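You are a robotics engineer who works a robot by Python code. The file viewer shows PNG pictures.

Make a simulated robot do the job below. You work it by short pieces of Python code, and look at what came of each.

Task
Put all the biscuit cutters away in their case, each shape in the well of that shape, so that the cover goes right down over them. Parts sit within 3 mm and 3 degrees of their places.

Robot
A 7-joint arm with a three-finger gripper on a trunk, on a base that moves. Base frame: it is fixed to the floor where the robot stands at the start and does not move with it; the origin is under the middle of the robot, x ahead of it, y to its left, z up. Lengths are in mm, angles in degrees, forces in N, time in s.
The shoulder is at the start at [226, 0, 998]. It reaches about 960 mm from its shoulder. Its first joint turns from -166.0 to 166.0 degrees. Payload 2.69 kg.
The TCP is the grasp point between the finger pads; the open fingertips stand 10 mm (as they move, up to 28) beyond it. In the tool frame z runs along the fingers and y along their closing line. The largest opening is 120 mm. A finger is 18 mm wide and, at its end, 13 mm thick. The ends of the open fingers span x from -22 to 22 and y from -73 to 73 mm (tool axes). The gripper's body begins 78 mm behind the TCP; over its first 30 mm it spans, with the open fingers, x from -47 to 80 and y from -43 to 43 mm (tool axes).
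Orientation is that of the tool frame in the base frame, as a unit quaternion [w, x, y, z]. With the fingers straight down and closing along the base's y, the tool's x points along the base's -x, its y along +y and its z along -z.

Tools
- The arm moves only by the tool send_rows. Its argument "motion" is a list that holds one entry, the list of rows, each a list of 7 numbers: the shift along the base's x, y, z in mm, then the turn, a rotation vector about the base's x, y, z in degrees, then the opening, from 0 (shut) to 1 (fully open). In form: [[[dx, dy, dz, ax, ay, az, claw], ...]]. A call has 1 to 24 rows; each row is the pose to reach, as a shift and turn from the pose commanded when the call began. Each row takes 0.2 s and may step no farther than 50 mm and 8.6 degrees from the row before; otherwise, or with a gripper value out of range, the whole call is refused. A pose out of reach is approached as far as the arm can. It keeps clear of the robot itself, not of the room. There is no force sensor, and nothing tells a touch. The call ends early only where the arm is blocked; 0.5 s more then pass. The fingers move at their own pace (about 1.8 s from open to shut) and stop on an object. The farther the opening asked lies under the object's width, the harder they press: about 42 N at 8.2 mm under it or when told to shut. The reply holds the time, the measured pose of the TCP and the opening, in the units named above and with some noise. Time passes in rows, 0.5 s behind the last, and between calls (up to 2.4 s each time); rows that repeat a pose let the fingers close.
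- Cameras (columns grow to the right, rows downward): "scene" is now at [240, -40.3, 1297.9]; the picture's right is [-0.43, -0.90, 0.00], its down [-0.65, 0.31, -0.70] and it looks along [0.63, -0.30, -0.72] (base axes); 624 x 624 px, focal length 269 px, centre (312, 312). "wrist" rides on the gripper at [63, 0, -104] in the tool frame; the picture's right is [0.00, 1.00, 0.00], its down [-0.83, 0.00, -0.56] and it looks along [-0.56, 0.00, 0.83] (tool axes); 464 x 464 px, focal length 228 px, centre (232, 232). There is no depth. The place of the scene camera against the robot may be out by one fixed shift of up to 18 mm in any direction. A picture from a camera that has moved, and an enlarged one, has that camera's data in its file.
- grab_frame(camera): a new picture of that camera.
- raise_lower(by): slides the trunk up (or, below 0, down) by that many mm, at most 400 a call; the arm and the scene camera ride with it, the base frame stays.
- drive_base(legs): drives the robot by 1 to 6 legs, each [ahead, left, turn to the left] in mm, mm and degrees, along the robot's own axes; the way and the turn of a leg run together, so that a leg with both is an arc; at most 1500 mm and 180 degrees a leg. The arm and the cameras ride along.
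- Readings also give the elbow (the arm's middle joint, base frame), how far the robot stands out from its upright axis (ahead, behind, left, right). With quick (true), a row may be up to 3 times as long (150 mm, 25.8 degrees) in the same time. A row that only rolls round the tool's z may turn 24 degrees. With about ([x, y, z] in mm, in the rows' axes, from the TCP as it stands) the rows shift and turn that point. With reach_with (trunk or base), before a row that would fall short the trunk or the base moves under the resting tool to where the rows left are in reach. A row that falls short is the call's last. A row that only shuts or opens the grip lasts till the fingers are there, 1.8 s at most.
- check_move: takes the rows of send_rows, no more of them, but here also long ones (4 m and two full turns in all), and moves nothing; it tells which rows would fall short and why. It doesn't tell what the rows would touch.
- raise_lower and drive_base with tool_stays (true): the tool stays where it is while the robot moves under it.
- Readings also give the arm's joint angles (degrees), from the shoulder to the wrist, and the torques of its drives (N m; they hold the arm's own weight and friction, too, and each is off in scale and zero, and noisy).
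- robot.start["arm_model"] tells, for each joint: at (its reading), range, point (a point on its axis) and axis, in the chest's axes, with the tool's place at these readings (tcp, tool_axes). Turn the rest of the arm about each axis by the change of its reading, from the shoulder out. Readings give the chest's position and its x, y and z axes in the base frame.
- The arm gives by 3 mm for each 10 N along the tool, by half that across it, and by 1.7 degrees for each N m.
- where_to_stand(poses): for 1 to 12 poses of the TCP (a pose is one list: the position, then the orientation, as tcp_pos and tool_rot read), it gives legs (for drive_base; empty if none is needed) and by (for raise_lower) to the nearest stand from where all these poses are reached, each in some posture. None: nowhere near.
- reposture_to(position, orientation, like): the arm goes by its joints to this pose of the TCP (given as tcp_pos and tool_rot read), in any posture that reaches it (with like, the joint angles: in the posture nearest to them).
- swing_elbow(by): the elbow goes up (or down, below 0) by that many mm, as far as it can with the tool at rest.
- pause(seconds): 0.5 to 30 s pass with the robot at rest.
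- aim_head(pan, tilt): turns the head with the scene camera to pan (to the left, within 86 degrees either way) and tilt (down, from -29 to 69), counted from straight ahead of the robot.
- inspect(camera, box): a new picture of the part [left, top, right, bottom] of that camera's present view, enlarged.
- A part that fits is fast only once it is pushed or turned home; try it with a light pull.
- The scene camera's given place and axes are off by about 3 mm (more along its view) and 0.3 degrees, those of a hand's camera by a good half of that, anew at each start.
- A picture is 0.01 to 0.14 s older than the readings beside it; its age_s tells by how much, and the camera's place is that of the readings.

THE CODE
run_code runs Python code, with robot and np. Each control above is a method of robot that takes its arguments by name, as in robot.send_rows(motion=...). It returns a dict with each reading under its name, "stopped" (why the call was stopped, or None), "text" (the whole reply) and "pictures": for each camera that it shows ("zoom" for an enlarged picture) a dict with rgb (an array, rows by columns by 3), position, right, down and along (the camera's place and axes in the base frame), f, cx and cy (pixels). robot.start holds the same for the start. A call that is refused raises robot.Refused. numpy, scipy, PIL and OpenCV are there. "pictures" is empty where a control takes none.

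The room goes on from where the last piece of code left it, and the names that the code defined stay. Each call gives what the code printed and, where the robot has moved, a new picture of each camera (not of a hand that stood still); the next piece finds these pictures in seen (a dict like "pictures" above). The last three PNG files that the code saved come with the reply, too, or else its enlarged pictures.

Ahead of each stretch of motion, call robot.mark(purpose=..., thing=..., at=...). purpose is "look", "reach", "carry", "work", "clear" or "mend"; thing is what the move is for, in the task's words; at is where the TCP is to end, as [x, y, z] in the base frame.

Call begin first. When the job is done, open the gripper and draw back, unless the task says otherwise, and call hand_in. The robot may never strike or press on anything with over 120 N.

Request:
begin()

```text
The code runs in /workdir/runs/start0.
time: 0.0
tcp_pos: [243.4, -376.6, 1022.7]
tool_rot: [0.0, 0.0, 1.0, 0.0]
gripper_width: 120.0
joint angles: [22.9, 113.8, 63.0, 112.7, 56.9, 103.1, 34.7]
joint torques: [-0.53, 11.83, -10.75, -4.53, -0.05, 0.31, 0.02]
elbow: [511.7, -154.8, 1157.1]
trunk travel left (down, up): [-575.0, 38.0]
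robot x, y, heading: [1.2, -1.0, -0.1]
stands out: [583.0, 306.0, 306.0, 457.0]
chest position: [126.2, -0.1, 997.2]
chest axes: [[1.0, 0.0, 0.0], [0.0, 1.0, 0.0], [0.0, 0.0, 1.0]]
head pan, tilt: [-25.6, 45.8]
at 0 s; pictures: scene, wrist
```

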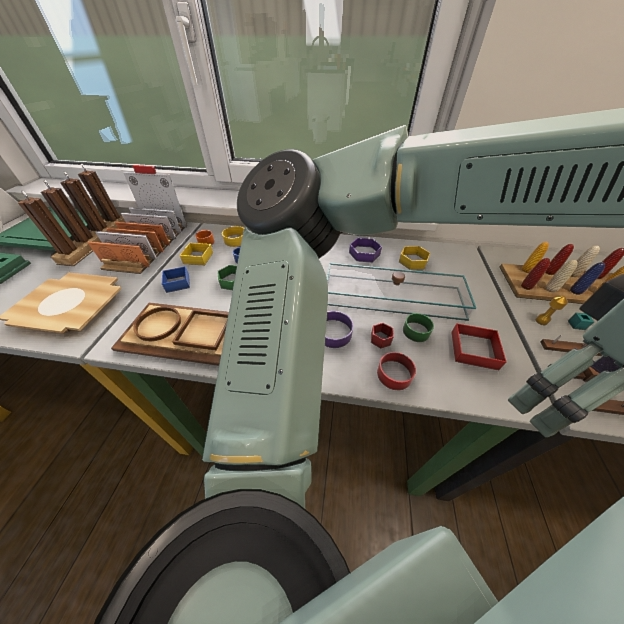

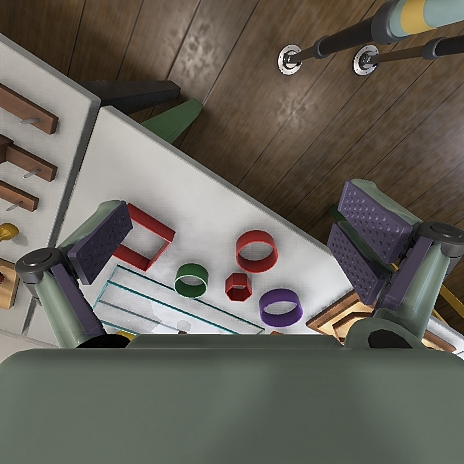

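```python
import json
s=robot.start
for k,v in s.items():
    if k not in ('pictures',): print(k, v if k!='text' else '')
for c,p in s['pictures'].items():
    print(c,{k:v for k,v in p.items() if k!='rgb'})
a=robot.inspect(camera='scene',box=[100,210,260,370])
b=robot.inspect(camera='scene',box=[320,220,520,420])
print({k:v for k,v in a['pictures']['zoom'].items() if k!='rgb'}, a['pictures']['zoom']['rgb'].shape)
```

```text
stopped None
text 
time 0.0
tcp_pos [243.4, -376.6, 1022.7]
tool_rot [0.0, 0.0, 1.0, 0.0]
gripper_width 120.0
joint angles [22.9, 113.8, 63.0, 112.7, 56.9, 103.1, 34.7]
joint torques [-0.53, 11.83, -10.75, -4.53, -0.05, 0.31, 0.02]
elbow [511.7, -154.8, 1157.1]
trunk travel left (down, up) [-575.0, 38.0]
robot x, y, heading [1.2, -1.0, -0.1]
stands out [583.0, 306.0, 306.0, 457.0]
chest position [126.2, -0.1, 997.2]
chest axes [[1.0, 0.0, 0.0], [0.0, 1.0, 0.0], [0.0, 0.0, 1.0]]
head pan, tilt [-25.6, 45.8]
arm_model {'at': [22.86, 113.78, 63.03, 112.75, 56.85, 103.1, 34.73], 'range': [[-164.0, 164.0], [-66.0, 124.0], [-147.0, 147.0], [2.0, 147.0], [-164.0, 164.0], [-115.0, 115.0], [-172.0, 172.0]], 'point': [[100.0, 0.0, 100.0], [100.0, 0.0, 0.0], [191.1, -38.4, 43.5], [385.4, -154.4, 159.8], [313.6, -240.1, 204.7], [117.6, -375.8, 260.2], [117.6, -375.8, 190.2]], 'axis': [[0.0, 0.0, -1.0], [-0.3884, -0.9215, 0.0], [0.8433, -0.3555, 0.4031], [0.1549, -0.5575, -0.8156], [-0.8007, -0.5544, 0.2269], [0.5692, -0.8222, -0.0003], [-0.0004, 0.0, -1.0]], 'slides': [False, False, False, False, False, False, False], 'tcp': [117.5, -375.8, 24.8], 'tool_axes': [[-1.0, 0.0006, 0.0004], [0.0006, 1.0, 0.0], [-0.0004, 0.0, -1.0]]}
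scene {'position': array([ 240. ,  -40.3, 1297.9]), 'right': array([-0.4325, -0.9017,  0.    ]), 'down': array([-0.6469,  0.3103, -0.6966]), 'along': array([ 0.6281, -0.3013, -0.7175]), 'f': 268.6, 'cx': 312.0, 'cy': 312.0, 'age_s': 0.026}
wrist {'position': array([ 180.8, -375.6, 1127.2]), 'right': array([-4.8e-03,  1.0e+00, -1.0e-04]), 'down': array([0.8308, 0.004 , 0.5565]), 'along': array([ 0.5565,  0.0026, -0.8308]), 'f': 227.6, 'cx': 232.0, 'cy': 232.0, 'age_s': 0.016}
{'position': array([ 240. ,  -40.3, 1297.9]), 'right': array([-0.4325, -0.9017,  0.    ]), 'down': array([-0.6469,  0.3103, -0.6966]), 'along': array([ 0.6281, -0.3013, -0.7175]), 'f': 1047.7, 'cx': 826.8, 'cy': 397.8, 'age_s': 0.026} (624, 624, 3)
at 0 s; pictures: 002_zoom.png, 003_zoom.png
```

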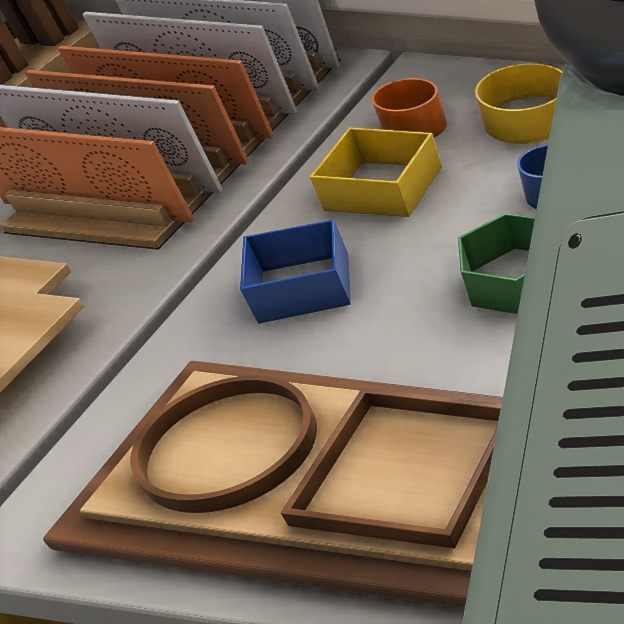

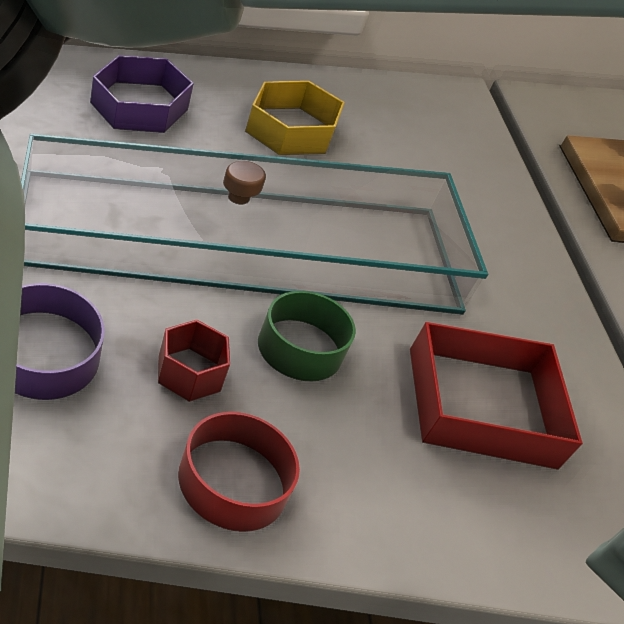

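```python
from PIL import Image, ImageDraw
import cv2
def ray(p,u,v):
    d=np.array(p['along'])+np.array(p['right'])*(u-p['cx'])/p['f']+np.array(p['down'])*(v-p['cy'])/p['f']
    return np.array(p['position'],float), d/np.linalg.norm(d)
def onz(p,u,v,z):
    o,d=ray(p,u,v); return o+d*(z-o[2])/d[2]
def proj(p,X):
    X=np.atleast_2d(np.array(X,float))-np.array(p['position'])
    a=X@np.array(p['along'])
    return np.stack([p['cx']+p['f']*(X@np.array(p['right']))/a,p['cy']+p['f']*(X@np.array(p['down']))/a],1)
def tri(obs):
    A=np.zeros((3,3));b=np.zeros(3)
    for p,u,v in obs:
        o,d=ray(p,u,v);M=np.eye(3)-np.outer(d,d);A+=M;b+=M@o
    X=np.linalg.solve(A,b)
    return X,[np.round(proj(p,X)[0]-[u,v],1) for p,u,v in obs]
def zoom(cam,box):
    return robot.inspect(camera=cam,box=[int(x) for x in box])['pictures']['zoom']
Z0a=a['pictures']['zoom'];Z0b=b['pictures']['zoom']
W0a=zoom('wrist',[90,185,250,345])
W0b=zoom('wrist',[220,200,380,360])
S0c=zoom('scene',[250,215,380,345])
print(W0a['rgb'].shape)
```

```text
(464, 464, 3)
at 0 s; pictures: 004_zoom.png, 005_zoom.png, 006_zoom.png
```

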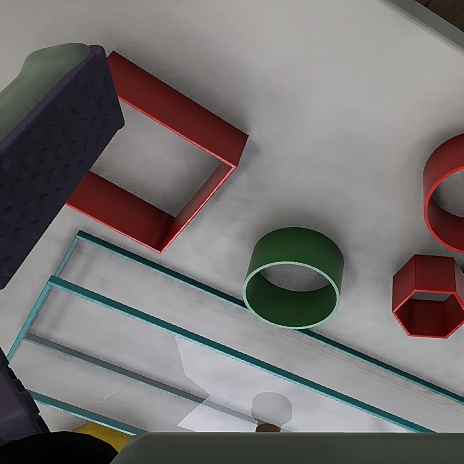

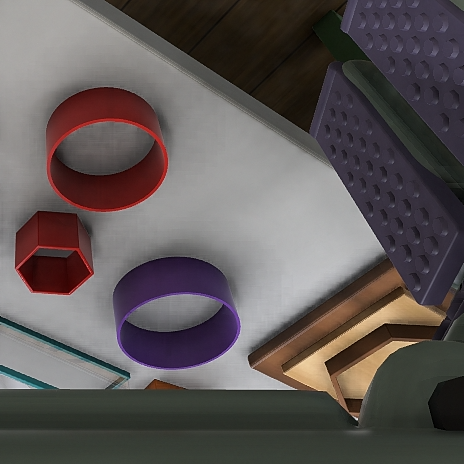

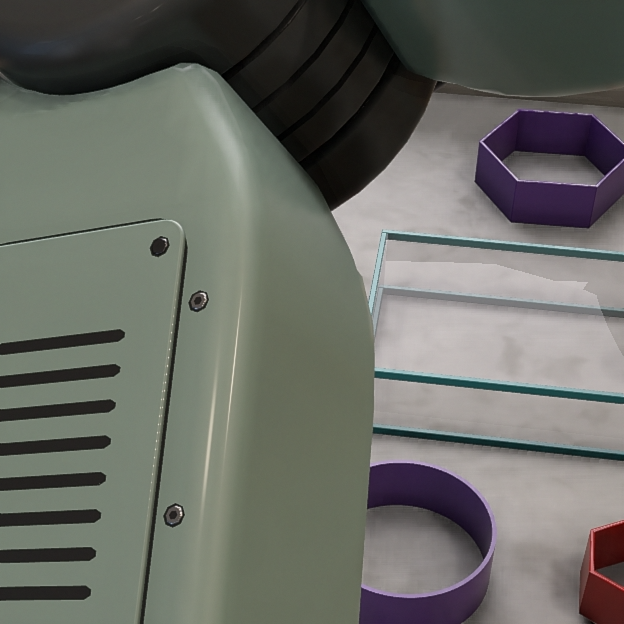

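```python
for n,o in dict(nl_top=[(Z0b,441,417),(W0a,236,167)],nl_bot=[(Z0b,423,441),(W0a,248,136)],fl_top=[(Z0b,428,323),(W0a,161,252)],nr_bot=[(Z0b,559,467),(W0a,112,51)],
   green=[(Z0b,311,322),(W0a,292,296)],redc=[(Z0b,242,459),(W0b,108,165)],hexr=[(Z0b,197,346),(W0b,55,269)],covbot=[(Z0b,464,311),(W0a,79,232)],covtop=[(Z0b,487,274),(W0a,51,279)]).items():
    X,r=tri(o);print(n,X.round(1),r)
```

```text
nl_top [ 405.8 -474.9  822.9] [array([ 0.1, -0.7]), array([ 0.4, -0.8])]
nl_bot [ 406.3 -475.   791.5] [array([0. , 0.4]), array([-0.2,  0.5])]
fl_top [ 472.2 -531.6  824. ] [array([-0. ,  0.3]), array([-0.3,  0.4])]
nr_bot [ 349.4 -544.4  790.9] [array([0.1, 0.7]), array([-0.4,  0.8])]
green [ 511.8 -453.3  823.4] [array([0., 0.]), array([-0.,  0.])]
redc [ 437.6 -330.5  821.9] [array([0. , 0.3]), array([-0.1,  0.4])]
hexr [ 529.1 -360.7  822.9] [array([-0.1,  1.2]), array([-0.6,  1.2])]
covbot [ 483.7 -599.1  793.6] [array([-0.2,  0.8]), array([-0.7,  0.9])]
covtop [ 483.3 -598.1  837.1] [array([-0.3,  0.8]), array([-0.8,  0.9])]
at 0 s; pictures: none, as the robot has not moved
```

```python
def ortho(p,z,x0,x1,y0,y1,s=1.0,grid=50,interp=cv2.INTER_CUBIC):
    # image: up=+x, right=-y
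    H=int((x1-x0)*s);W=int((y1-y0)*s)
    xs=x1-(np.arange(H)+.5)/s; ys=y1-(np.arange(W)+.5)/s
    X,Y=np.meshgrid(xs,ys,indexing='ij')
    P=np.stack([X.ravel(),Y.ravel(),np.full(X.size,z)],1)
    uv=proj(p,P).reshape(H,W,2).astype(np.float32)-0.5
    im=cv2.remap(np.ascontiguousarray(p['rgb']),uv[...,0],uv[...,1],interp)
    if grid:
        im=im.copy()
        for x in range(int(np.ceil(x0/grid))*grid,int(x1),grid):
            r=int((x1-x)*s);cv2.line(im,(0,r),(8,r),(255,255,0),1);cv2.putText(im,str(x),(10,r+4),0,0.35,(255,255,0),1)
        for y in range(int(np.ceil(y0/grid))*grid,int(y1),grid):
            c=int((y1-y)*s);cv2.line(im,(c,0),(c,8),(255,255,0),1);cv2.putText(im,str(y),(c-14,20),0,0.35,(255,255,0),1)
    return im
S0=robot.start['pictures']['scene']
Image.fromarray(ortho(S0,822,200,1200,-800,400,0.9,100)).save('o.png')
for n,(u,v) in dict(tfl=(82,362),tfr=(540,427),tbl=(200,224),tbr=(477,245)).items(): print(n,onz(S0,u,v,791).round())
```

```text
tfl [765. 276. 791.]
tfr [ 232. -506.  791.]
tbl [1297.  -68.  791.]
tbr [ 728. -910.  791.]
at 0 s; pictures: o.png
```

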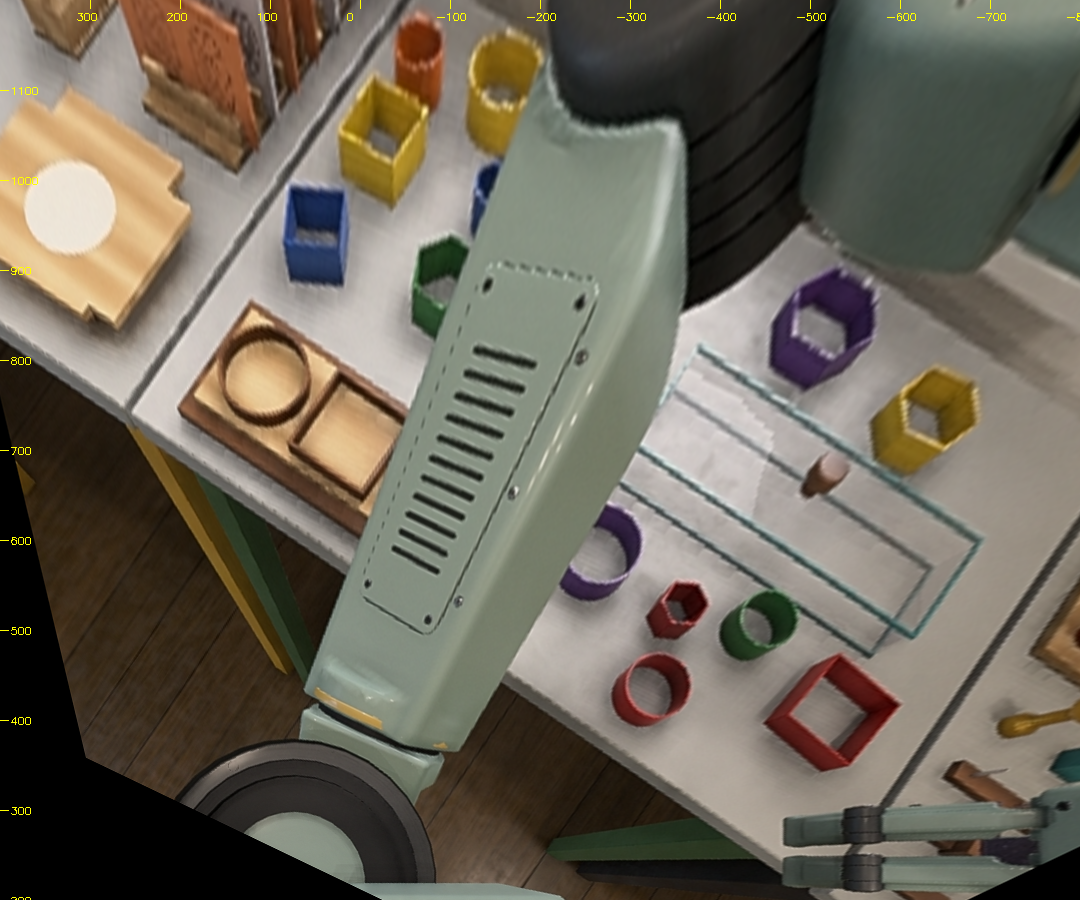

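```python
Za=zoom('scene',[180,215,260,295])
Image.fromarray(ortho(Za,822.5,840,1200,-220,100,2.5,20)).save('o1.png')
Image.fromarray(ortho(Z0b,822.5,320,900,-700,-200,1.7,50)).save('o2.png')
Image.fromarray(Za['rgb']).save('o3.png')
```

```text
at 0 s; pictures: o1.png, o2.png, o3.png
```

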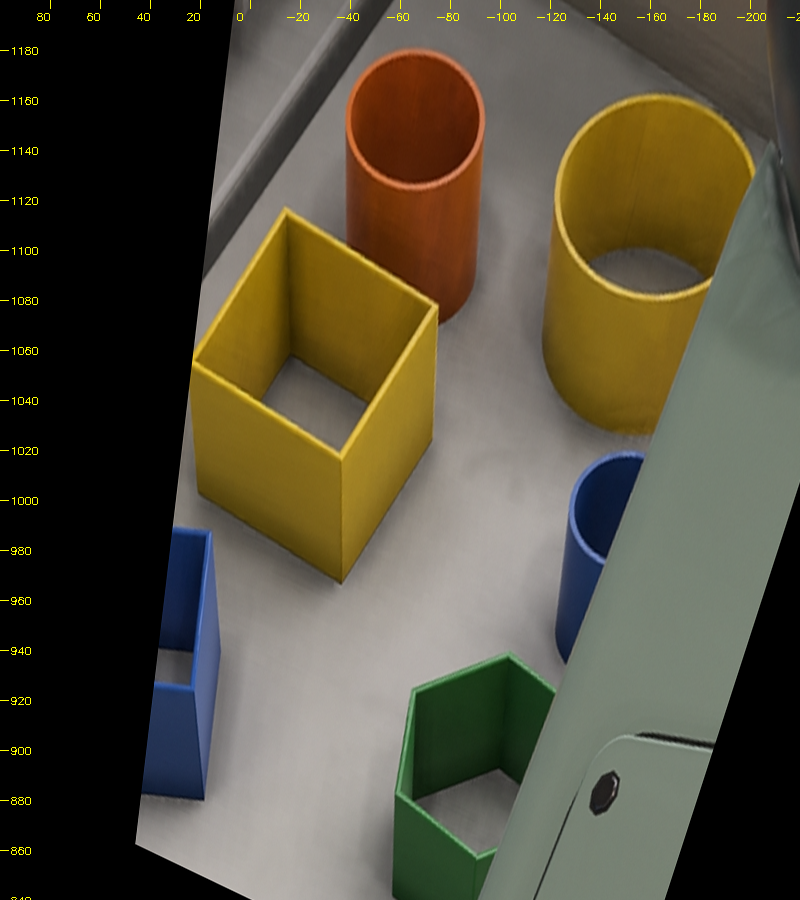

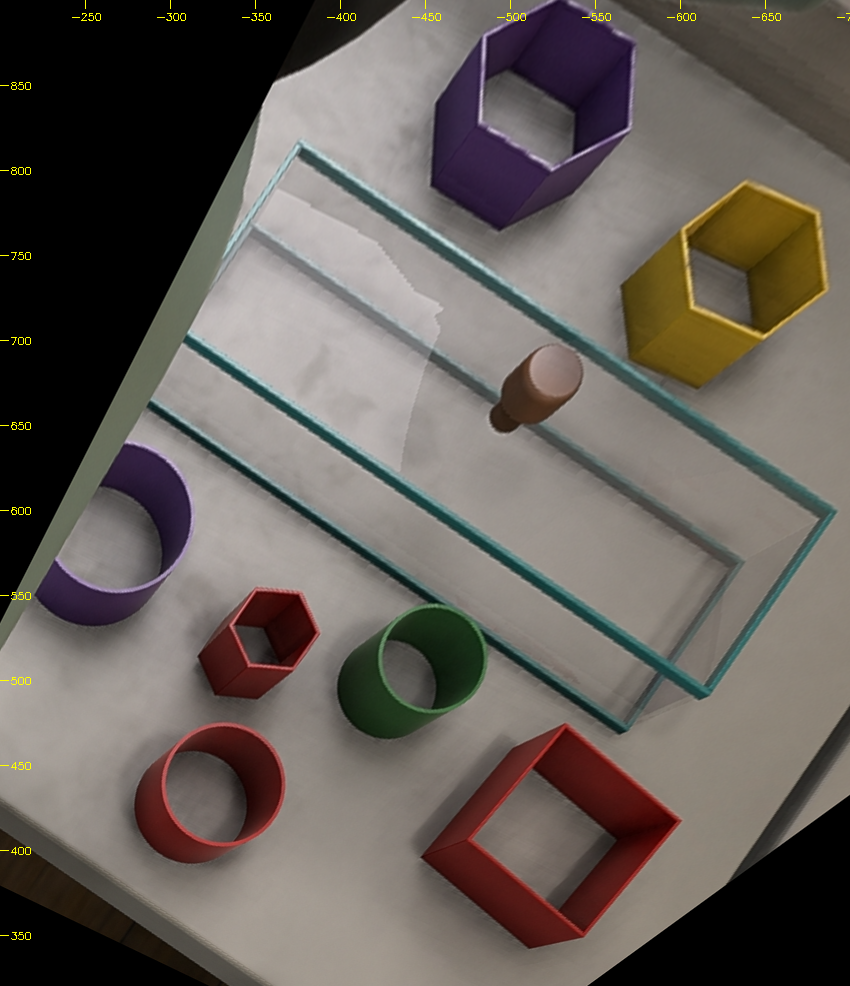

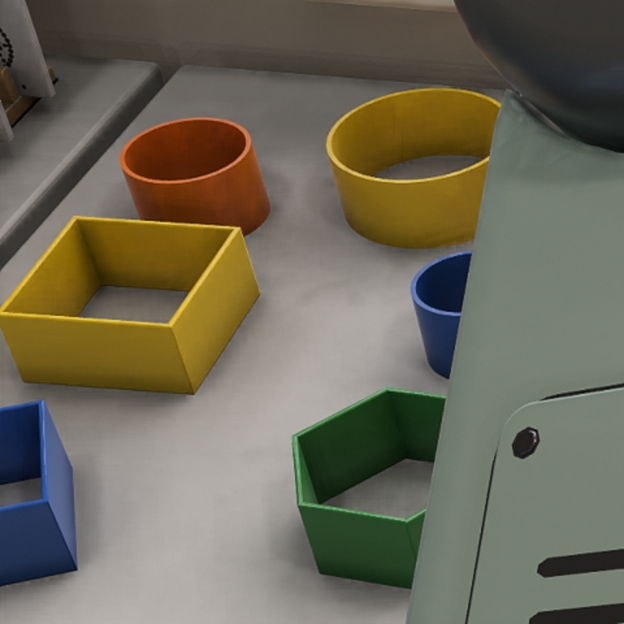

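```python
robot.mark(purpose='look',thing='floor in front of the case',at=[243,-377,1023])
r=robot.aim_head(pan=25,tilt=55)
print(r['text'])
```

```text
time: 1.6
tcp_pos: [243.4, -376.6, 1022.7]
tool_rot: [0.0, 0.0, 1.0, 0.0]
gripper_width: 120.0
joint angles: [22.9, 113.8, 63.0, 112.7, 56.9, 103.1, 34.7]
joint torques: [-0.3, 11.4, -10.66, -4.33, -0.05, 0.32, 0.0]
elbow: [511.7, -154.8, 1157.1]
trunk travel left (down, up): [-575.0, 38.0]
robot x, y, heading: [1.2, -1.0, -0.1]
stands out: [583.0, 306.0, 306.0, 457.0]
chest position: [126.2, -0.1, 997.2]
chest axes: [[1.0, 0.0, 0.0], [0.0, 1.0, 0.0], [0.0, 0.0, 1.0]]
head pan, tilt: [25.1, 55.0]
at 2 s; pictures: scene, wrist
```

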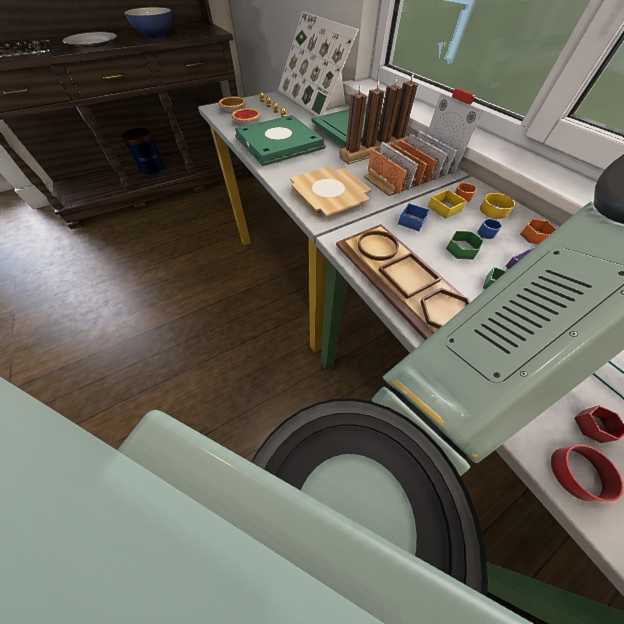

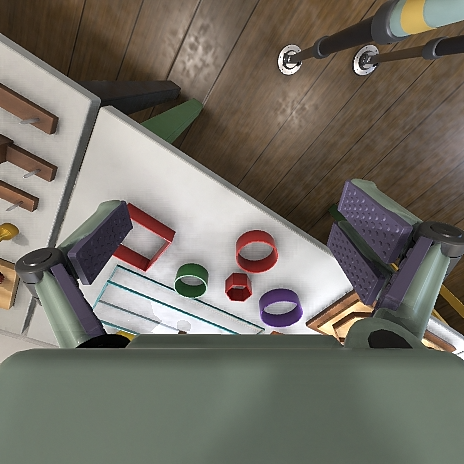

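```python
S1=seen['scene']
S1a=zoom('scene',[330,215,480,365])
S1b=zoom('scene',[440,175,570,305])
Image.fromarray(S1a['rgb']).save('o1.png');Image.fromarray(S1b['rgb']).save('o2.png')
Image.fromarray(ortho(S1b,822.5,700,1200,-420,20,2,20)).save('o3.png')
print(S1['position'])
```

```text
[ 230.6   34.9 1283.8]
at 2 s; pictures: o1.png, o2.png, o3.png
```

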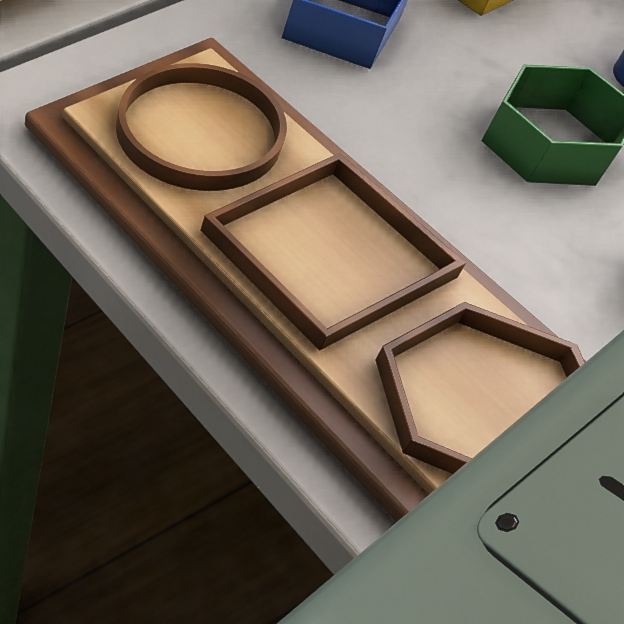

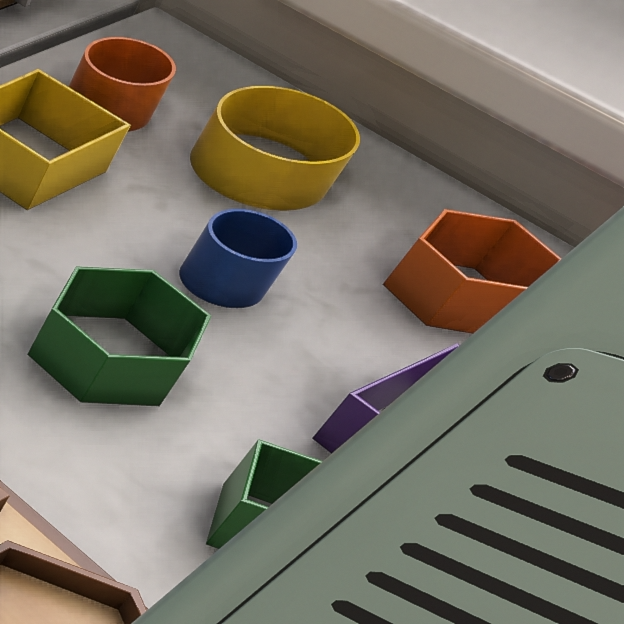

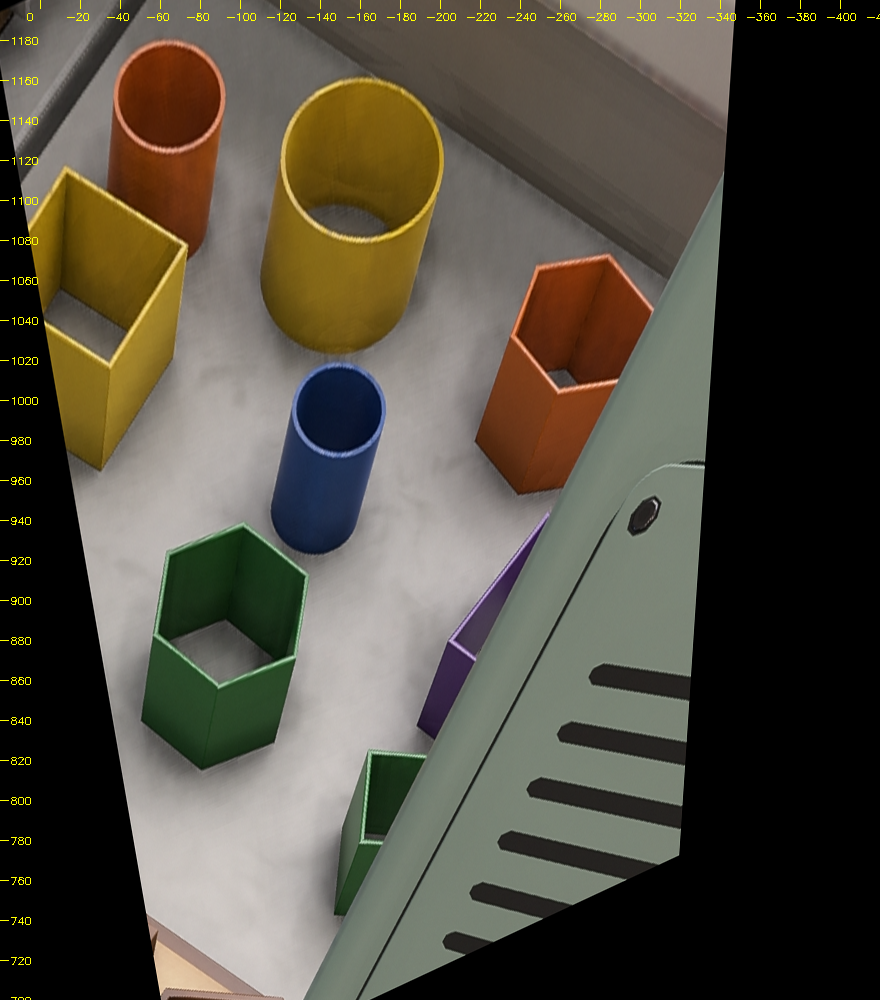

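```python
from scipy.spatial.transform import Rotation as Rot
TH=np.radians(-34.3)
ED=np.array([np.cos(TH),np.sin(TH)]);ET=np.array([-np.sin(TH),np.cos(TH)])
def dt(p): p=np.array(p)[:2]; return np.array([p@ED-476.5,p@ET])
def xy(d,t): return (d+476.5)*ED+t*ET
def leg_to(cur,goal,hd):
    h=np.radians(cur[2]);th=np.radians(hd-cur[2])
    R=np.array([[np.cos(h),np.sin(h)],[-np.sin(h),np.cos(h)]])
    v=R@(np.array(goal)-np.array(cur[:2]))
    V=np.eye(2) if abs(th)<1e-6 else np.array([[np.sin(th),-(1-np.cos(th))],[1-np.cos(th),np.sin(th)]])/th
    a=np.linalg.solve(V,v);return [float(a[0]),float(a[1]),float(np.degrees(th))]
g=xy(-366,400);L=leg_to(r['robot x, y, heading'],g,-34.3);print(g,L)
robot.mark(purpose='reach',thing='round biscuit cutters',at=[305,-180,1023])
r=robot.drive_base(legs=[L])
print(r['text'])
r=robot.aim_head(pan=0,tilt=48)
```

```text
[316.69428112 268.16968939] [225.1163349635629, 355.6830146755145, -34.199999999999996]
time: 5.0
tcp_pos: [306.4, -180.1, 1022.6]
tool_rot: [0.001, 0.296, 0.955, -0.001]
gripper_width: 120.0
joint angles: [22.9, 113.8, 63.0, 112.8, 56.9, 103.1, 34.7]
joint torques: [-0.15, 11.31, -10.42, -4.87, -0.11, 0.36, 0.1]
elbow: [652.4, -149.7, 1155.9]
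trunk travel left (down, up): [-575.0, 38.0]
robot x, y, heading: [318.4, 268.3, -34.4]
stands out: [583.0, 306.0, 306.0, 458.0]
chest position: [422.3, 194.8, 997.6]
chest axes: [[0.8256, -0.5643, 0.0004], [0.5643, 0.8256, 0.0004], [-0.0005, -0.0001, 1.0]]
head pan, tilt: [25.1, 55.0]
at 6 s; pictures: scene, wrist
```

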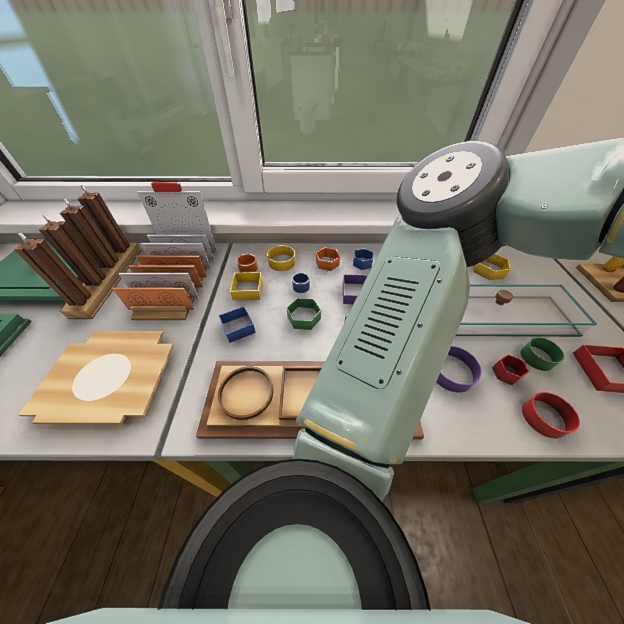

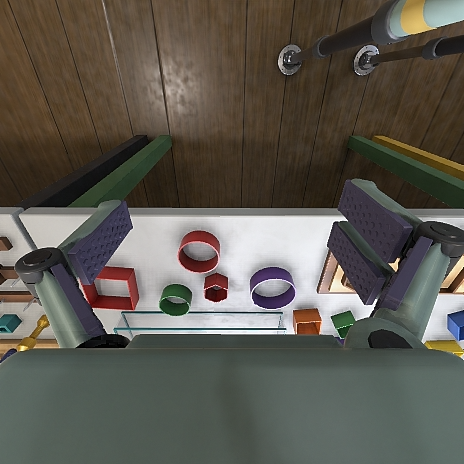

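```python
S2=seen['scene'];W2=seen['wrist']
S2a=zoom('scene',[210,200,330,320])
S2b=zoom('scene',[280,215,400,335])
S2c=zoom('scene',[190,300,330,440])
S2d=zoom('scene',[430,290,624,484])
W2a=zoom('wrist',[145,215,265,335])
W2b=zoom('wrist',[245,230,365,350])
Image.fromarray(S2a['rgb']).save('o1.png');Image.fromarray(S2b['rgb']).save('o2.png');Image.fromarray(S2c['rgb']).save('o3.png')
print(S2['position'],r['tcp_pos'])
```

```text
[ 521.4  128.  1294.3] [307.3, -180.1, 1022.5]
at 6 s; pictures: o1.png, o2.png, o3.png
```

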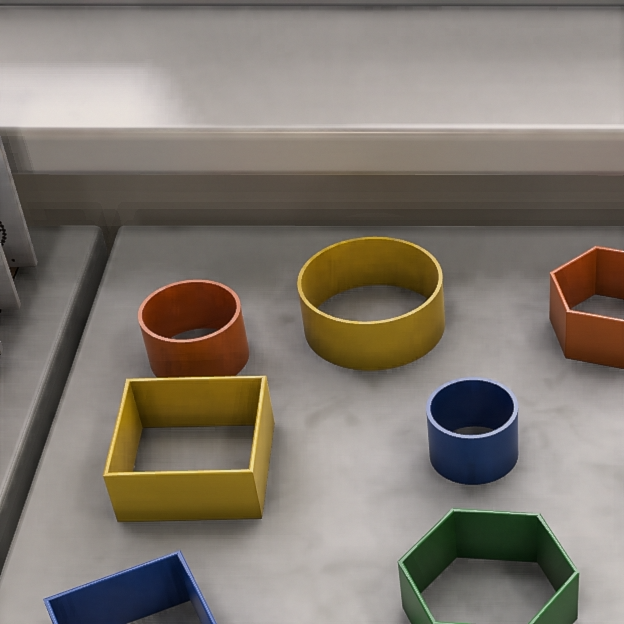

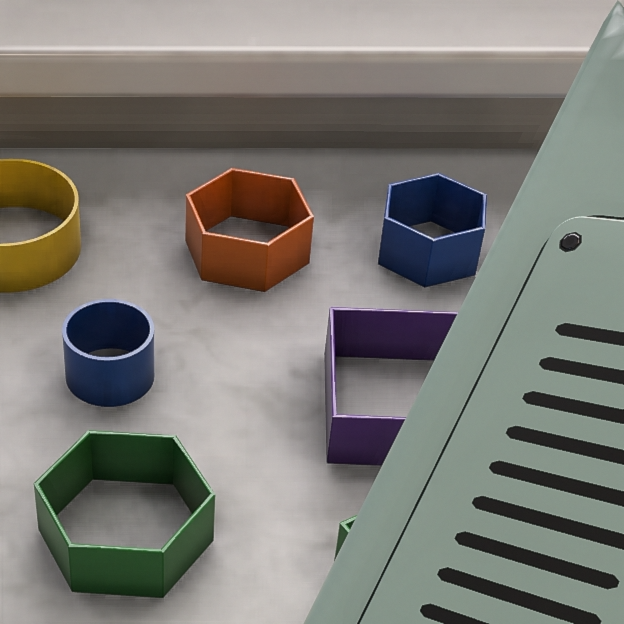

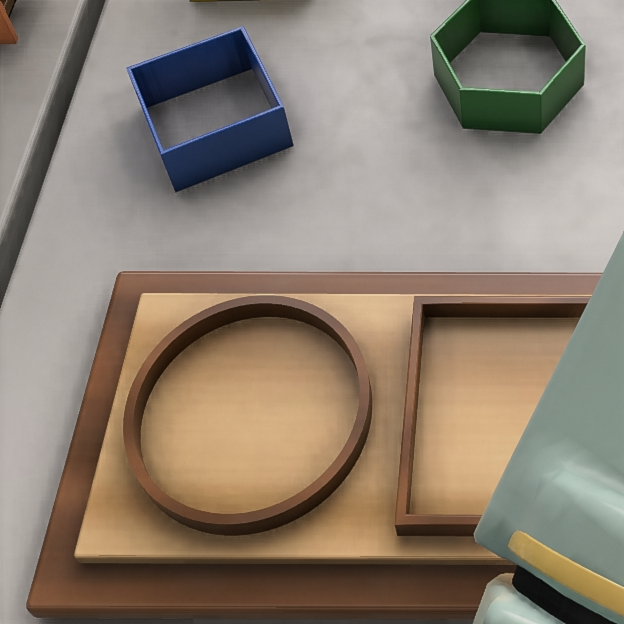

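```python
pts=dict(base_fl=[(S2c,119,272),(S1a,212,38),(Z0a,190,362)],base_nl=[(S2c,26,607),(S1a,25,116),(Z0a,44,539)],
 plate_fl=[(S2c,141,294),(S1a,214,49),(Z0a,195,372)],plate_nl=[(S2c,75,555),(S1a,63,110),(Z0a,81,510)],
 sq_fl=[(S2c,414,296),(S1a,337,156),(Z0a,361,391)],sq_nl=[(S2c,395,527),(S1a,204,217),(Z0a,282,513)],
 sq_nl_bot=[(S2c,397,535),(S1a,201,231),(Z0a,287,526)],sq_floor=[(S2c,425,317),(S1a,332,175),(Z0a,370,406)],
 bl_top_nl=[(S2c,161,153),(Z0a,240,291)],bl_bot_nl=[(S2c,176,190),(Z0a,259,322),(S1a,282,39)],bl_top_fr=[(S2c,244,27),(Z0a,336,220)],bl_bot_nr=[(S2c,293,146),(Z0a,351,304),(S1a,370,68)])
for n,o in pts.items():
    X,e=tri(o);print(n,X.round(1),dt(X).round(1),e)
def dz_line(obs):
    A=[];b=[]
    for p,u,v in obs:
        o,d=ray(p,u,v);o2=np.array([dt(o)[0],o[2]]);d2=np.array([d[:2]@ED,d[2]]);n=np.array([-d2[1],d2[0]]);n/=np.linalg.norm(n);A.append(n);b.append(n@o2)
    return np.linalg.lstsq(np.array(A),np.array(b),rcond=None)[0]
print('sill top',dz_line([(S2a,400,128),(S1b,624,148)]),'sill bottom',dz_line([(S2a,400,174),(S1b,624,200)]),'table back',dt(onz(S2a,400,226,791)))
Image.fromarray(S2d['rgb']).save('o1.png');Image.fromarray(W2a['rgb']).save('o2.png');Image.fromarray(W2b['rgb']).save('o3.png')
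```

```text
base_fl [874.6 124.7 815.9] [175.8 595.9] [array([-1.6,  1. ]), array([2.3, 0.8]), array([-1.5,  0.2])]
base_nl [755.5 208.6 812.7] [ 30.1 598.1] [array([-2.5,  1.1]), array([3.7, 0.1]), array([-2.4,  2.2])]
plate_fl [853.1 119.7 823.6] [160.8 579.6] [array([ 0.2, -1.1]), array([0.6, 1.1]), array([-1.6,  0.2])]
plate_nl [758.6 185.2 823.2] [ 45.8 580.5] [array([-2.7,  1.2]), array([4.1, 0.6]), array([-2.9,  1.9])]
sq_fl [776.2  23.6 834.3] [151.4 456.9] [array([-2.4,  2.8]), array([ 3.6, -0. ]), array([-0.8,  0.2])]
sq_nl [694.1  78.9 835.8] [ 52.5 456.3] [array([-1. , -0.8]), array([3.7, 0.8]), array([-3.3,  2.2])]
sq_nl_bot [694.7  79.1 824.5] [ 52.8 456.8] [array([-1.5,  1.1]), array([2.6, 0.2]), array([-1.2,  0.9])]
sq_floor [769.8  22.3 825.4] [146.9 452.3] [array([-1.8,  1.3]), array([3.7, 0. ]), array([-1.5,  1.1])]
bl_top_nl [914.   83.2 832.8] [231.7 583.8] [array([-0.4,  0.8]), array([ 0.4, -0.5])]
bl_bot_nl [914.6  83.5 801.9] [232.  584.4] [array([-1.6,  0.6]), array([-1.5,  1.7]), array([ 3.5, -0.3])]
bl_top_fr [970.1  13.4 832. ] [317.3 557.8] [array([ 0.6, -1.5]), array([-0.5,  1. ])]
bl_bot_nr [906.1  22.3 803.1] [259.4 529.1] [array([-1. , -0.4]), array([-2.7,  1.1]), array([3.3, 1.2])]
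sill top [717.36867069 810.92293302] sill bottom [648.4197564  819.52189244] table back [634.93369062 480.7851032 ]
at 6 s; pictures: o1.png, o2.png, o3.png
```

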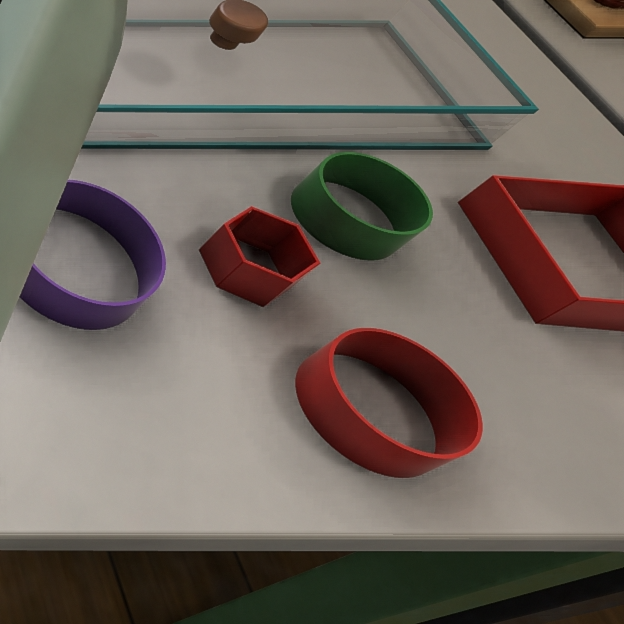

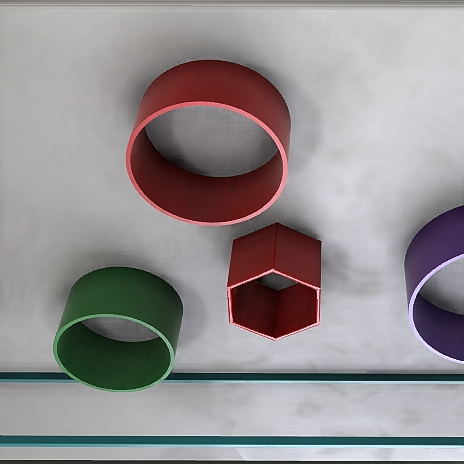

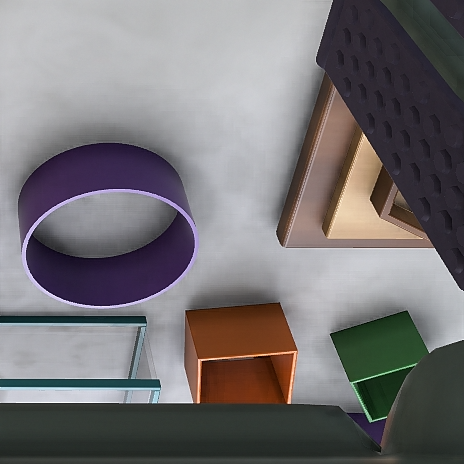

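```python
src=r'''
import numpy as np, cv2
from scipy.ndimage import map_coordinates, gaussian_filter
from scipy.optimize import least_squares
from scipy.spatial.transform import Rotation as Rot
def Rz(a):
    a=np.radians(a);return np.array([[np.cos(a),-np.sin(a),0],[np.sin(a),np.cos(a),0],[0,0,1]])
def mk(n,size,x,y,z,yaw=0,h=31.,w=1.6,tilt=(0,0)):
    return dict(n=n,size=float(size),x=float(x),y=float(y),z=float(z),yaw=float(yaw),h=float(h),w=float(w),tx=float(tilt[0]),ty=float(tilt[1]))
def oR(o): return Rot.from_rotvec(np.radians([o['tx'],o['ty'],0])).as_matrix()@Rz(o['yaw'])
def oc(o): return np.array([o['x'],o['y'],o['z']])
def unit_ring(n,m=48):
    if n==0:
        a=np.arange(m)*2*np.pi/m+0.02
        return np.stack([np.cos(a),np.sin(a)],1),np.stack([-np.sin(a),np.cos(a)],1)
    k=m//n;s=np.linspace(-.8,.8,k)*np.tan(np.pi/n);P=[];T=[]
    for i in range(n):
        a=2*np.pi*i/n;nn=np.array([np.cos(a),np.sin(a)]);tt=np.array([-nn[1],nn[0]])
        P+=[nn+x*tt for x in s];T+=[tt]*k
    return np.array(P),np.array(T)
def samples(o,which=('to','ti','bo','bi'),m=48):
    # rows: ux,uy,inner,top ; tangents
    U,T=unit_ring(o['n'],m);S=[];TT=[]
    for w in which:
        S.append(np.c_[U,np.full(len(U),w[1]=='i'),np.full(len(U),w[0]=='t')]);TT.append(np.c_[T,np.zeros(len(T))])
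    return np.vstack(S),np.vstack(TT)
def spts(o,S):
    r=o['size']/2-S[:,2]*o['w']
    return np.c_[S[:,0]*r,S[:,1]*r,S[:,3]*o['h']]@oR(o).T+oc(o)
def gauge(o,q):
    if o['n']==0: return np.hypot(q[...,0],q[...,1])
    a=2*np.pi*np.arange(o['n'])/o['n']
    return (q[...,0,None]*np.cos(a)+q[...,1,None]*np.sin(a)).max(-1)
def hidden(P,C,objs,eps=0.15):
    out=np.zeros(len(P),bool)
    for o in objs:
        R=oR(o);p=(P-oc(o))@R;c=(C-oc(o))@R;d=c-p
        s0=np.clip((0.05-p[:,2])/d[:,2],0,1);s1=np.clip((o['h']-0.05-p[:,2])/d[:,2],0,1)
        ok=s1>s0+1e-6
        s=s0[:,None]+(s1-s0)[:,None]*np.linspace(0,1,24)
        g=gauge(o,p[:,None,:]+s[...,None]*d[:,None,:])
        out|=ok&(g.min(1)<o['size']/2-eps)&(g.max(1)>o['size']/2-o['w']+eps)
    return out
def proj(p,X):
    X=np.atleast_2d(np.array(X,float))-np.array(p['position'])
    a=X@np.array(p['along'])
    return np.stack([p['cx']+p['f']*(X@np.array(p['right']))/a,p['cy']+p['f']*(X@np.array(p['down']))/a],1)
_cache={}
def prep(p,sig):
    k=(id(p['rgb']),sig)
    if k not in _cache:
        if len(_cache)>40:_cache.clear()
        im=np.sqrt(p['rgb'].astype(np.float32)+8)*16
        im=cv2.GaussianBlur(im,(0,0),sig)
        _cache[k]=(p['rgb'],cv2.Sobel(im,cv2.CV_32F,1,0,ksize=3)/8,cv2.Sobel(im,cv2.CV_32F,0,1,ksize=3)/8)
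    return _cache[k][1:]
def gresp(p,uv,n,sig):
    gx,gy=prep(p,sig);sh=uv.shape[:-1]
    u=(uv[...,0]-.5).astype(np.float32).reshape(sh[0],-1);v=(uv[...,1]-.5).astype(np.float32).reshape(sh[0],-1)
    a=cv2.remap(gx,u,v,cv2.INTER_LINEAR).reshape(sh+(3,));b=cv2.remap(gy,u,v,cv2.INTER_LINEAR).reshape(sh+(3,))
    return np.linalg.norm(a*n[...,0,None]+b*n[...,1,None],axis=-1)
def vis_samples(p,o,others=(),which=('to','ti','bo','bi'),m=48,maskfn=None):
    S,T=samples(o,which,m);P=spts(o,S);uv=proj(p,P);t=proj(p,P+0.1*T@oR(o).T)-uv
    t/=np.linalg.norm(t,axis=1)[:,None];n=np.c_[-t[:,1],t[:,0]]
    H,W=p['rgb'].shape[:2]
    ok=(uv[:,0]>4)&(uv[:,0]<W-4)&(uv[:,1]>4)&(uv[:,1]<H-4)&~hidden(P,np.array(p['position']),[o]+list(others))
    ok&=((P-p['position'])@p['along'])>10
    if maskfn is not None: ok&=~maskfn(p,P,uv)
    return S[ok],uv[ok],n[ok]
def match(p,o,others=(),rng=3.,sig=0.8,thr=2.5,**kw):
    S,uv,n=vis_samples(p,o,others,**kw)
    if len(S)==0: return S,uv,n
    s=np.arange(-rng,rng+.01,.25)
    g=gresp(p,uv[:,None,:]+s[None,:,None]*n[:,None,:],n[:,None,:],sig)
    pk=np.zeros_like(g,bool);pk[:,1:-1]=(g[:,1:-1]>=g[:,:-2])&(g[:,1:-1]>g[:,2:])&(g[:,1:-1]>thr)
    sc=np.where(pk,np.minimum(g,12)*np.exp(-.5*(s/(0.6*rng))**2),0);i=sc.argmax(1);ok=sc.max(1)>0
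    i=np.clip(i,2,len(s)-3);k=np.arange(len(S));a,b,c=g[k,i-2],g[k,i],g[k,i+2]
    off=s[i]+np.clip(0.5*0.5*(a-c)/np.minimum(a-2*b+c,-1e-6),-.5,.5)
    return S[ok],(uv+off[:,None]*n)[ok],n[ok]
def coarse(ps,o,others=(),R=10,step=1.,yaws=(0,),sig=1.5,cap=8,**kw):
    g=np.arange(-R,R+.01,step);D=np.array([(a,b,0) for a in g for b in g]);best=(-1,)
    for dy in yaws:
        q=dict(o,yaw=o['yaw']+dy);sc=np.zeros(len(D));cnt=0
        for p in ps:
            S,uv,n=vis_samples(p,q,others,**kw)
            if len(S)==0: continue
            P=spts(q,S);U=proj(p,(P[None]+D[:,None]).reshape(-1,3)).reshape(len(D),-1,2)
            sc+=np.minimum(gresp(p,U,n[None],sig),cap).sum(1);cnt+=len(S)
        sc/=max(cnt,1);i=sc.argmax()
        if sc[i]>best[0]: best=(sc[i],dict(q,x=q['x']+D[i,0],y=q['y']+D[i,1]))
    return best[1]
def refine(ps,o,keys=('x','y','yaw'),others=(),rngs=(4,3,2,2),prior=None,**kw):
    o=dict(o);keys=[k for k in keys if not(k=='yaw' and o['n']==0)];prior=prior or {}
    for rg in rngs:
        M=[(p,)+match(p,o,others,rng=rg,**kw) for p in ps];M=[m for m in M if len(m[1])]
        def f(v):
            q=dict(o,**dict(zip(keys,v)))
            return np.concatenate([((proj(p,spts(q,S))-uv)*n).sum(1) for p,S,uv,n in M]+[[(q[k]-m)/s*0.5 for k,(m,s) in prior.items()]])
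        r=least_squares(f,[o[k] for k in keys],loss='soft_l1',f_scale=0.4,x_scale=1.0,diff_step=None)
        o.update(zip(keys,map(float,r.x)))
    e=np.abs(r.fun);o['q']=(int(len(e)),round(float(np.median(e)),2),round(float((e<1).mean()),2))
    return o
def draw(p,objs,others=(),col=(0,255,255),im=None,**kw):
    im=p['rgb'].copy() if im is None else im
    for o in objs:
        S,uv,n=vis_samples(p,o,[q for q in list(objs)+list(others) if q is not o],m=96,**kw)
        for u,v in uv: cv2.circle(im,(int((u-.5)*16),int((v-.5)*16)),10,col,-1,cv2.LINE_AA,4)
    return im
def corr(p,dp,dr):
    # dp world shift, dr rotation vector (deg) in camera axes
    A=np.array([p['right'],p['down'],p['along']],float).T
    u,_,vt=np.linalg.svd(A);A=u@vt
    B=A@Rot.from_rotvec(np.radians(dr)).as_matrix()
    return dict(p,position=np.array(p['position'])+dp,right=B[:,0],down=B[:,1],along=B[:,2])
'''
open('fit.py','w').write(src);exec(src)
# point bundle first
hx={'W0b':[(39,246),(79,247),(94,272),(69,293),(31,291),(15,265)],
    'W2a':[(228,288),(275,270),(319,289),(319,323),(275,339),(230,323)]}
PIC=dict(Z0a=(Z0a,'s',0),Z0b=(Z0b,'s',0),S1a=(S1a,'s',0),S1b=(S1b,'s',0),S2a=(S2a,'s',1),S2b=(S2b,'s',1),S2c=(S2c,'s',1),S2d=(S2d,'s',1),W0a=(W0a,'w',0),W0b=(W0b,'w',0),W2a=(W2a,'w',1),W2b=(W2b,'w',1))
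for n,l in hx.items(): print(n,[dt(onz(PIC[n][0],u,v,822.5)).round(0).tolist() for u,v in l])
name={id(v[0]):k for k,v in PIC.items()}
OB=[[(name[id(p)],u,v) for p,u,v in o] for o in pts.values()]
zz=[(163,359),(197,373),(229,360),(229,334),(196,320),(165,333)]
print('Z0b',[dt(onz(Z0b,u,v,822.5)).round(0).tolist() for u,v in zz])
ss=[(244,261),(294,282),(320,261),(298,226),(251,207),(225,224)]
print('S2d',[dt(onz(S2d,u,v,822.5)).round(0).tolist() for u,v in ss])
```

```text
W0b [[151.0, -21.0], [137.0, 1.0], [150.0, 24.0], [177.0, 22.0], [191.0, -1.0], [175.0, -24.0]]
W2a [[155.0, -30.0], [142.0, -6.0], [156.0, 16.0], [181.0, 15.0], [194.0, -8.0], [181.0, -31.0]]
Z0b [[149.0, 25.0], [140.0, 1.0], [155.0, -23.0], [181.0, -24.0], [192.0, -0.0], [175.0, 23.0]]
S2d [[149.0, 17.0], [135.0, -6.0], [149.0, -29.0], [174.0, -29.0], [188.0, -6.0], [175.0, 17.0]]
at 6 s; pictures: none, as the robot has not moved
```

```python
OB+=[[('W0b',39,246),('W2a',228,288),('Z0b',229,360),('S2d',320,261)],[('W0b',79,247),('W2a',275,270),('Z0b',197,373),('S2d',294,282)],
[('W0b',94,272),('W2a',319,289),('Z0b',163,359),('S2d',244,261)]]
OB=OB[:-3]
OB+=[[('W0b',39,246),('W2a',228,288),('Z0b',229,360),('S2d',320,261)]]
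OB=OB[:-1]
hexobs=[[('W0b',39,246),('W2a',228,288),('Z0b',229,360),('S2d',320,261)],
[('W0b',79,247),('W2a',275,270),('Z0b',197,373),('S2d',294,282)],
[('W0b',94,272),('W2a',319,289),('Z0b',163,359),('S2d',244,261)],
[('W0b',69,293),('W2a',319,323),('Z0b',165,333),('S2d',225,224)],
[('W0b',31,291),('W2a',275,339),('Z0b',196,320),('S2d',251,207)],
[('W0b',15,265),('W2a',230,323),('Z0b',229,334),('S2d',298,226)]]
OB+=hexobs
OB+=[[('Z0b',441,417),('W0a',236,167),('S2d',578,298)],[('Z0b',423,441),('W0a',248,136),('S2d',537,322)],[('Z0b',428,323),('W0a',161,252),('S2d',495,176)],
 [('Z0b',487,274),('W0a',51,279),('S2d',538,110)],[('Z0b',464,311),('W0a',79,232),('S2d',492,147)],
 [('S2a',128,380),('S1b',39,70),('Z0a',350,128)],[('S2a',267,377),('S1b',130,125),('Z0a',433,133)],[('S2a',254,472),('S1b',50,162),('Z0a',398,181)],[('S2a',262,518),('S1b',27,208),('Z0a',409,216)]]
HD=[0,-34.3]
def cam_corr(name,v):
    p,k,s=PIC[name]
    if k=='s': q=corr(p,Rz(HD[s])@v[0:3],v[3:6])
    else: q=corr(p,Rz(HD[s])@v[6:9],v[9:12])
    if s==1:
        R=Rz(v[14]);c=np.array([318,268,0.]);q=dict(q,position=c+R@(q['position']-c)+[v[12],v[13],0],right=R@q['right'],down=R@q['down'],along=R@q['along'])
    return q
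SIG=np.array([9,9,9,.3,.3,.3,1.8,1.8,1.8,.18,.18,.18,1.,1.,.1])
X0=np.array([tri([(PIC[n][0],u,v) for n,u,v in o])[0] for o in OB])
def fb(v):
    C={n:cam_corr(n,v) for n in PIC};X=v[15:].reshape(-1,3)
    return np.concatenate([(proj(C[n],X[i])[0]-[u,w])/1.0 for i,o in enumerate(OB) for n,u,w in o]+[v[:15]/SIG])
res=least_squares(fb,np.r_[np.zeros(15),X0.ravel()],loss='soft_l1')
V=res.x[:15];print(V.round(2),np.abs(res.fun).mean())
for i,X in enumerate(res.x[15:].reshape(-1,3)): print((list(pts)+['']*20)[i],dt(X).round(1),X[2].round(1))
```

```text
[-1.16 -6.52  0.63 -0.55 -0.23 -0.37 -0.16  3.09 -0.03  0.08  0.12 -0.31
  0.99 -0.1  -0.09] 0.8167325357838322
base_fl [171.6 591. ] 810.9
base_nl [ 25.5 592.3] 808.4
plate_fl [156.5 575.2] 818.3
plate_nl [ 41.5 574.6] 819.0
sq_fl [147.  450.8] 831.6
sq_nl [ 48.4 449.9] 833.3
sq_nl_bot [ 48.6 450.3] 822.2
sq_floor [142.7 446.2] 822.5
bl_top_nl [226.4 579.1] 829.0
bl_bot_nl [227.5 579.5] 796.8
bl_top_fr [312.1 553.9] 826.7
bl_bot_nr [254.7 524. ] 798.6
 [140.3 -23.6] 834.4
 [126.7  -1.1] 834.0
 [140.   20.3] 831.5
 [166.1  19.8] 831.1
 [179.2  -2.5] 831.4
 [166.2 -24.5] 833.2
 [ 117.  -161.8] 832.3
 [ 116.5 -161.6] 802.2
 [ 202.2 -170.4] 832.1
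 [ 245.9 -217. ] 846.1
 [ 245.8 -217.5] 804.9
 [428.1 600.1] 829.0
 [428.7 529.2] 830.9
 [357.8 525.9] 832.8
 [358.9 526.9] 800.1
at 6 s; pictures: none, as the robot has not moved
```

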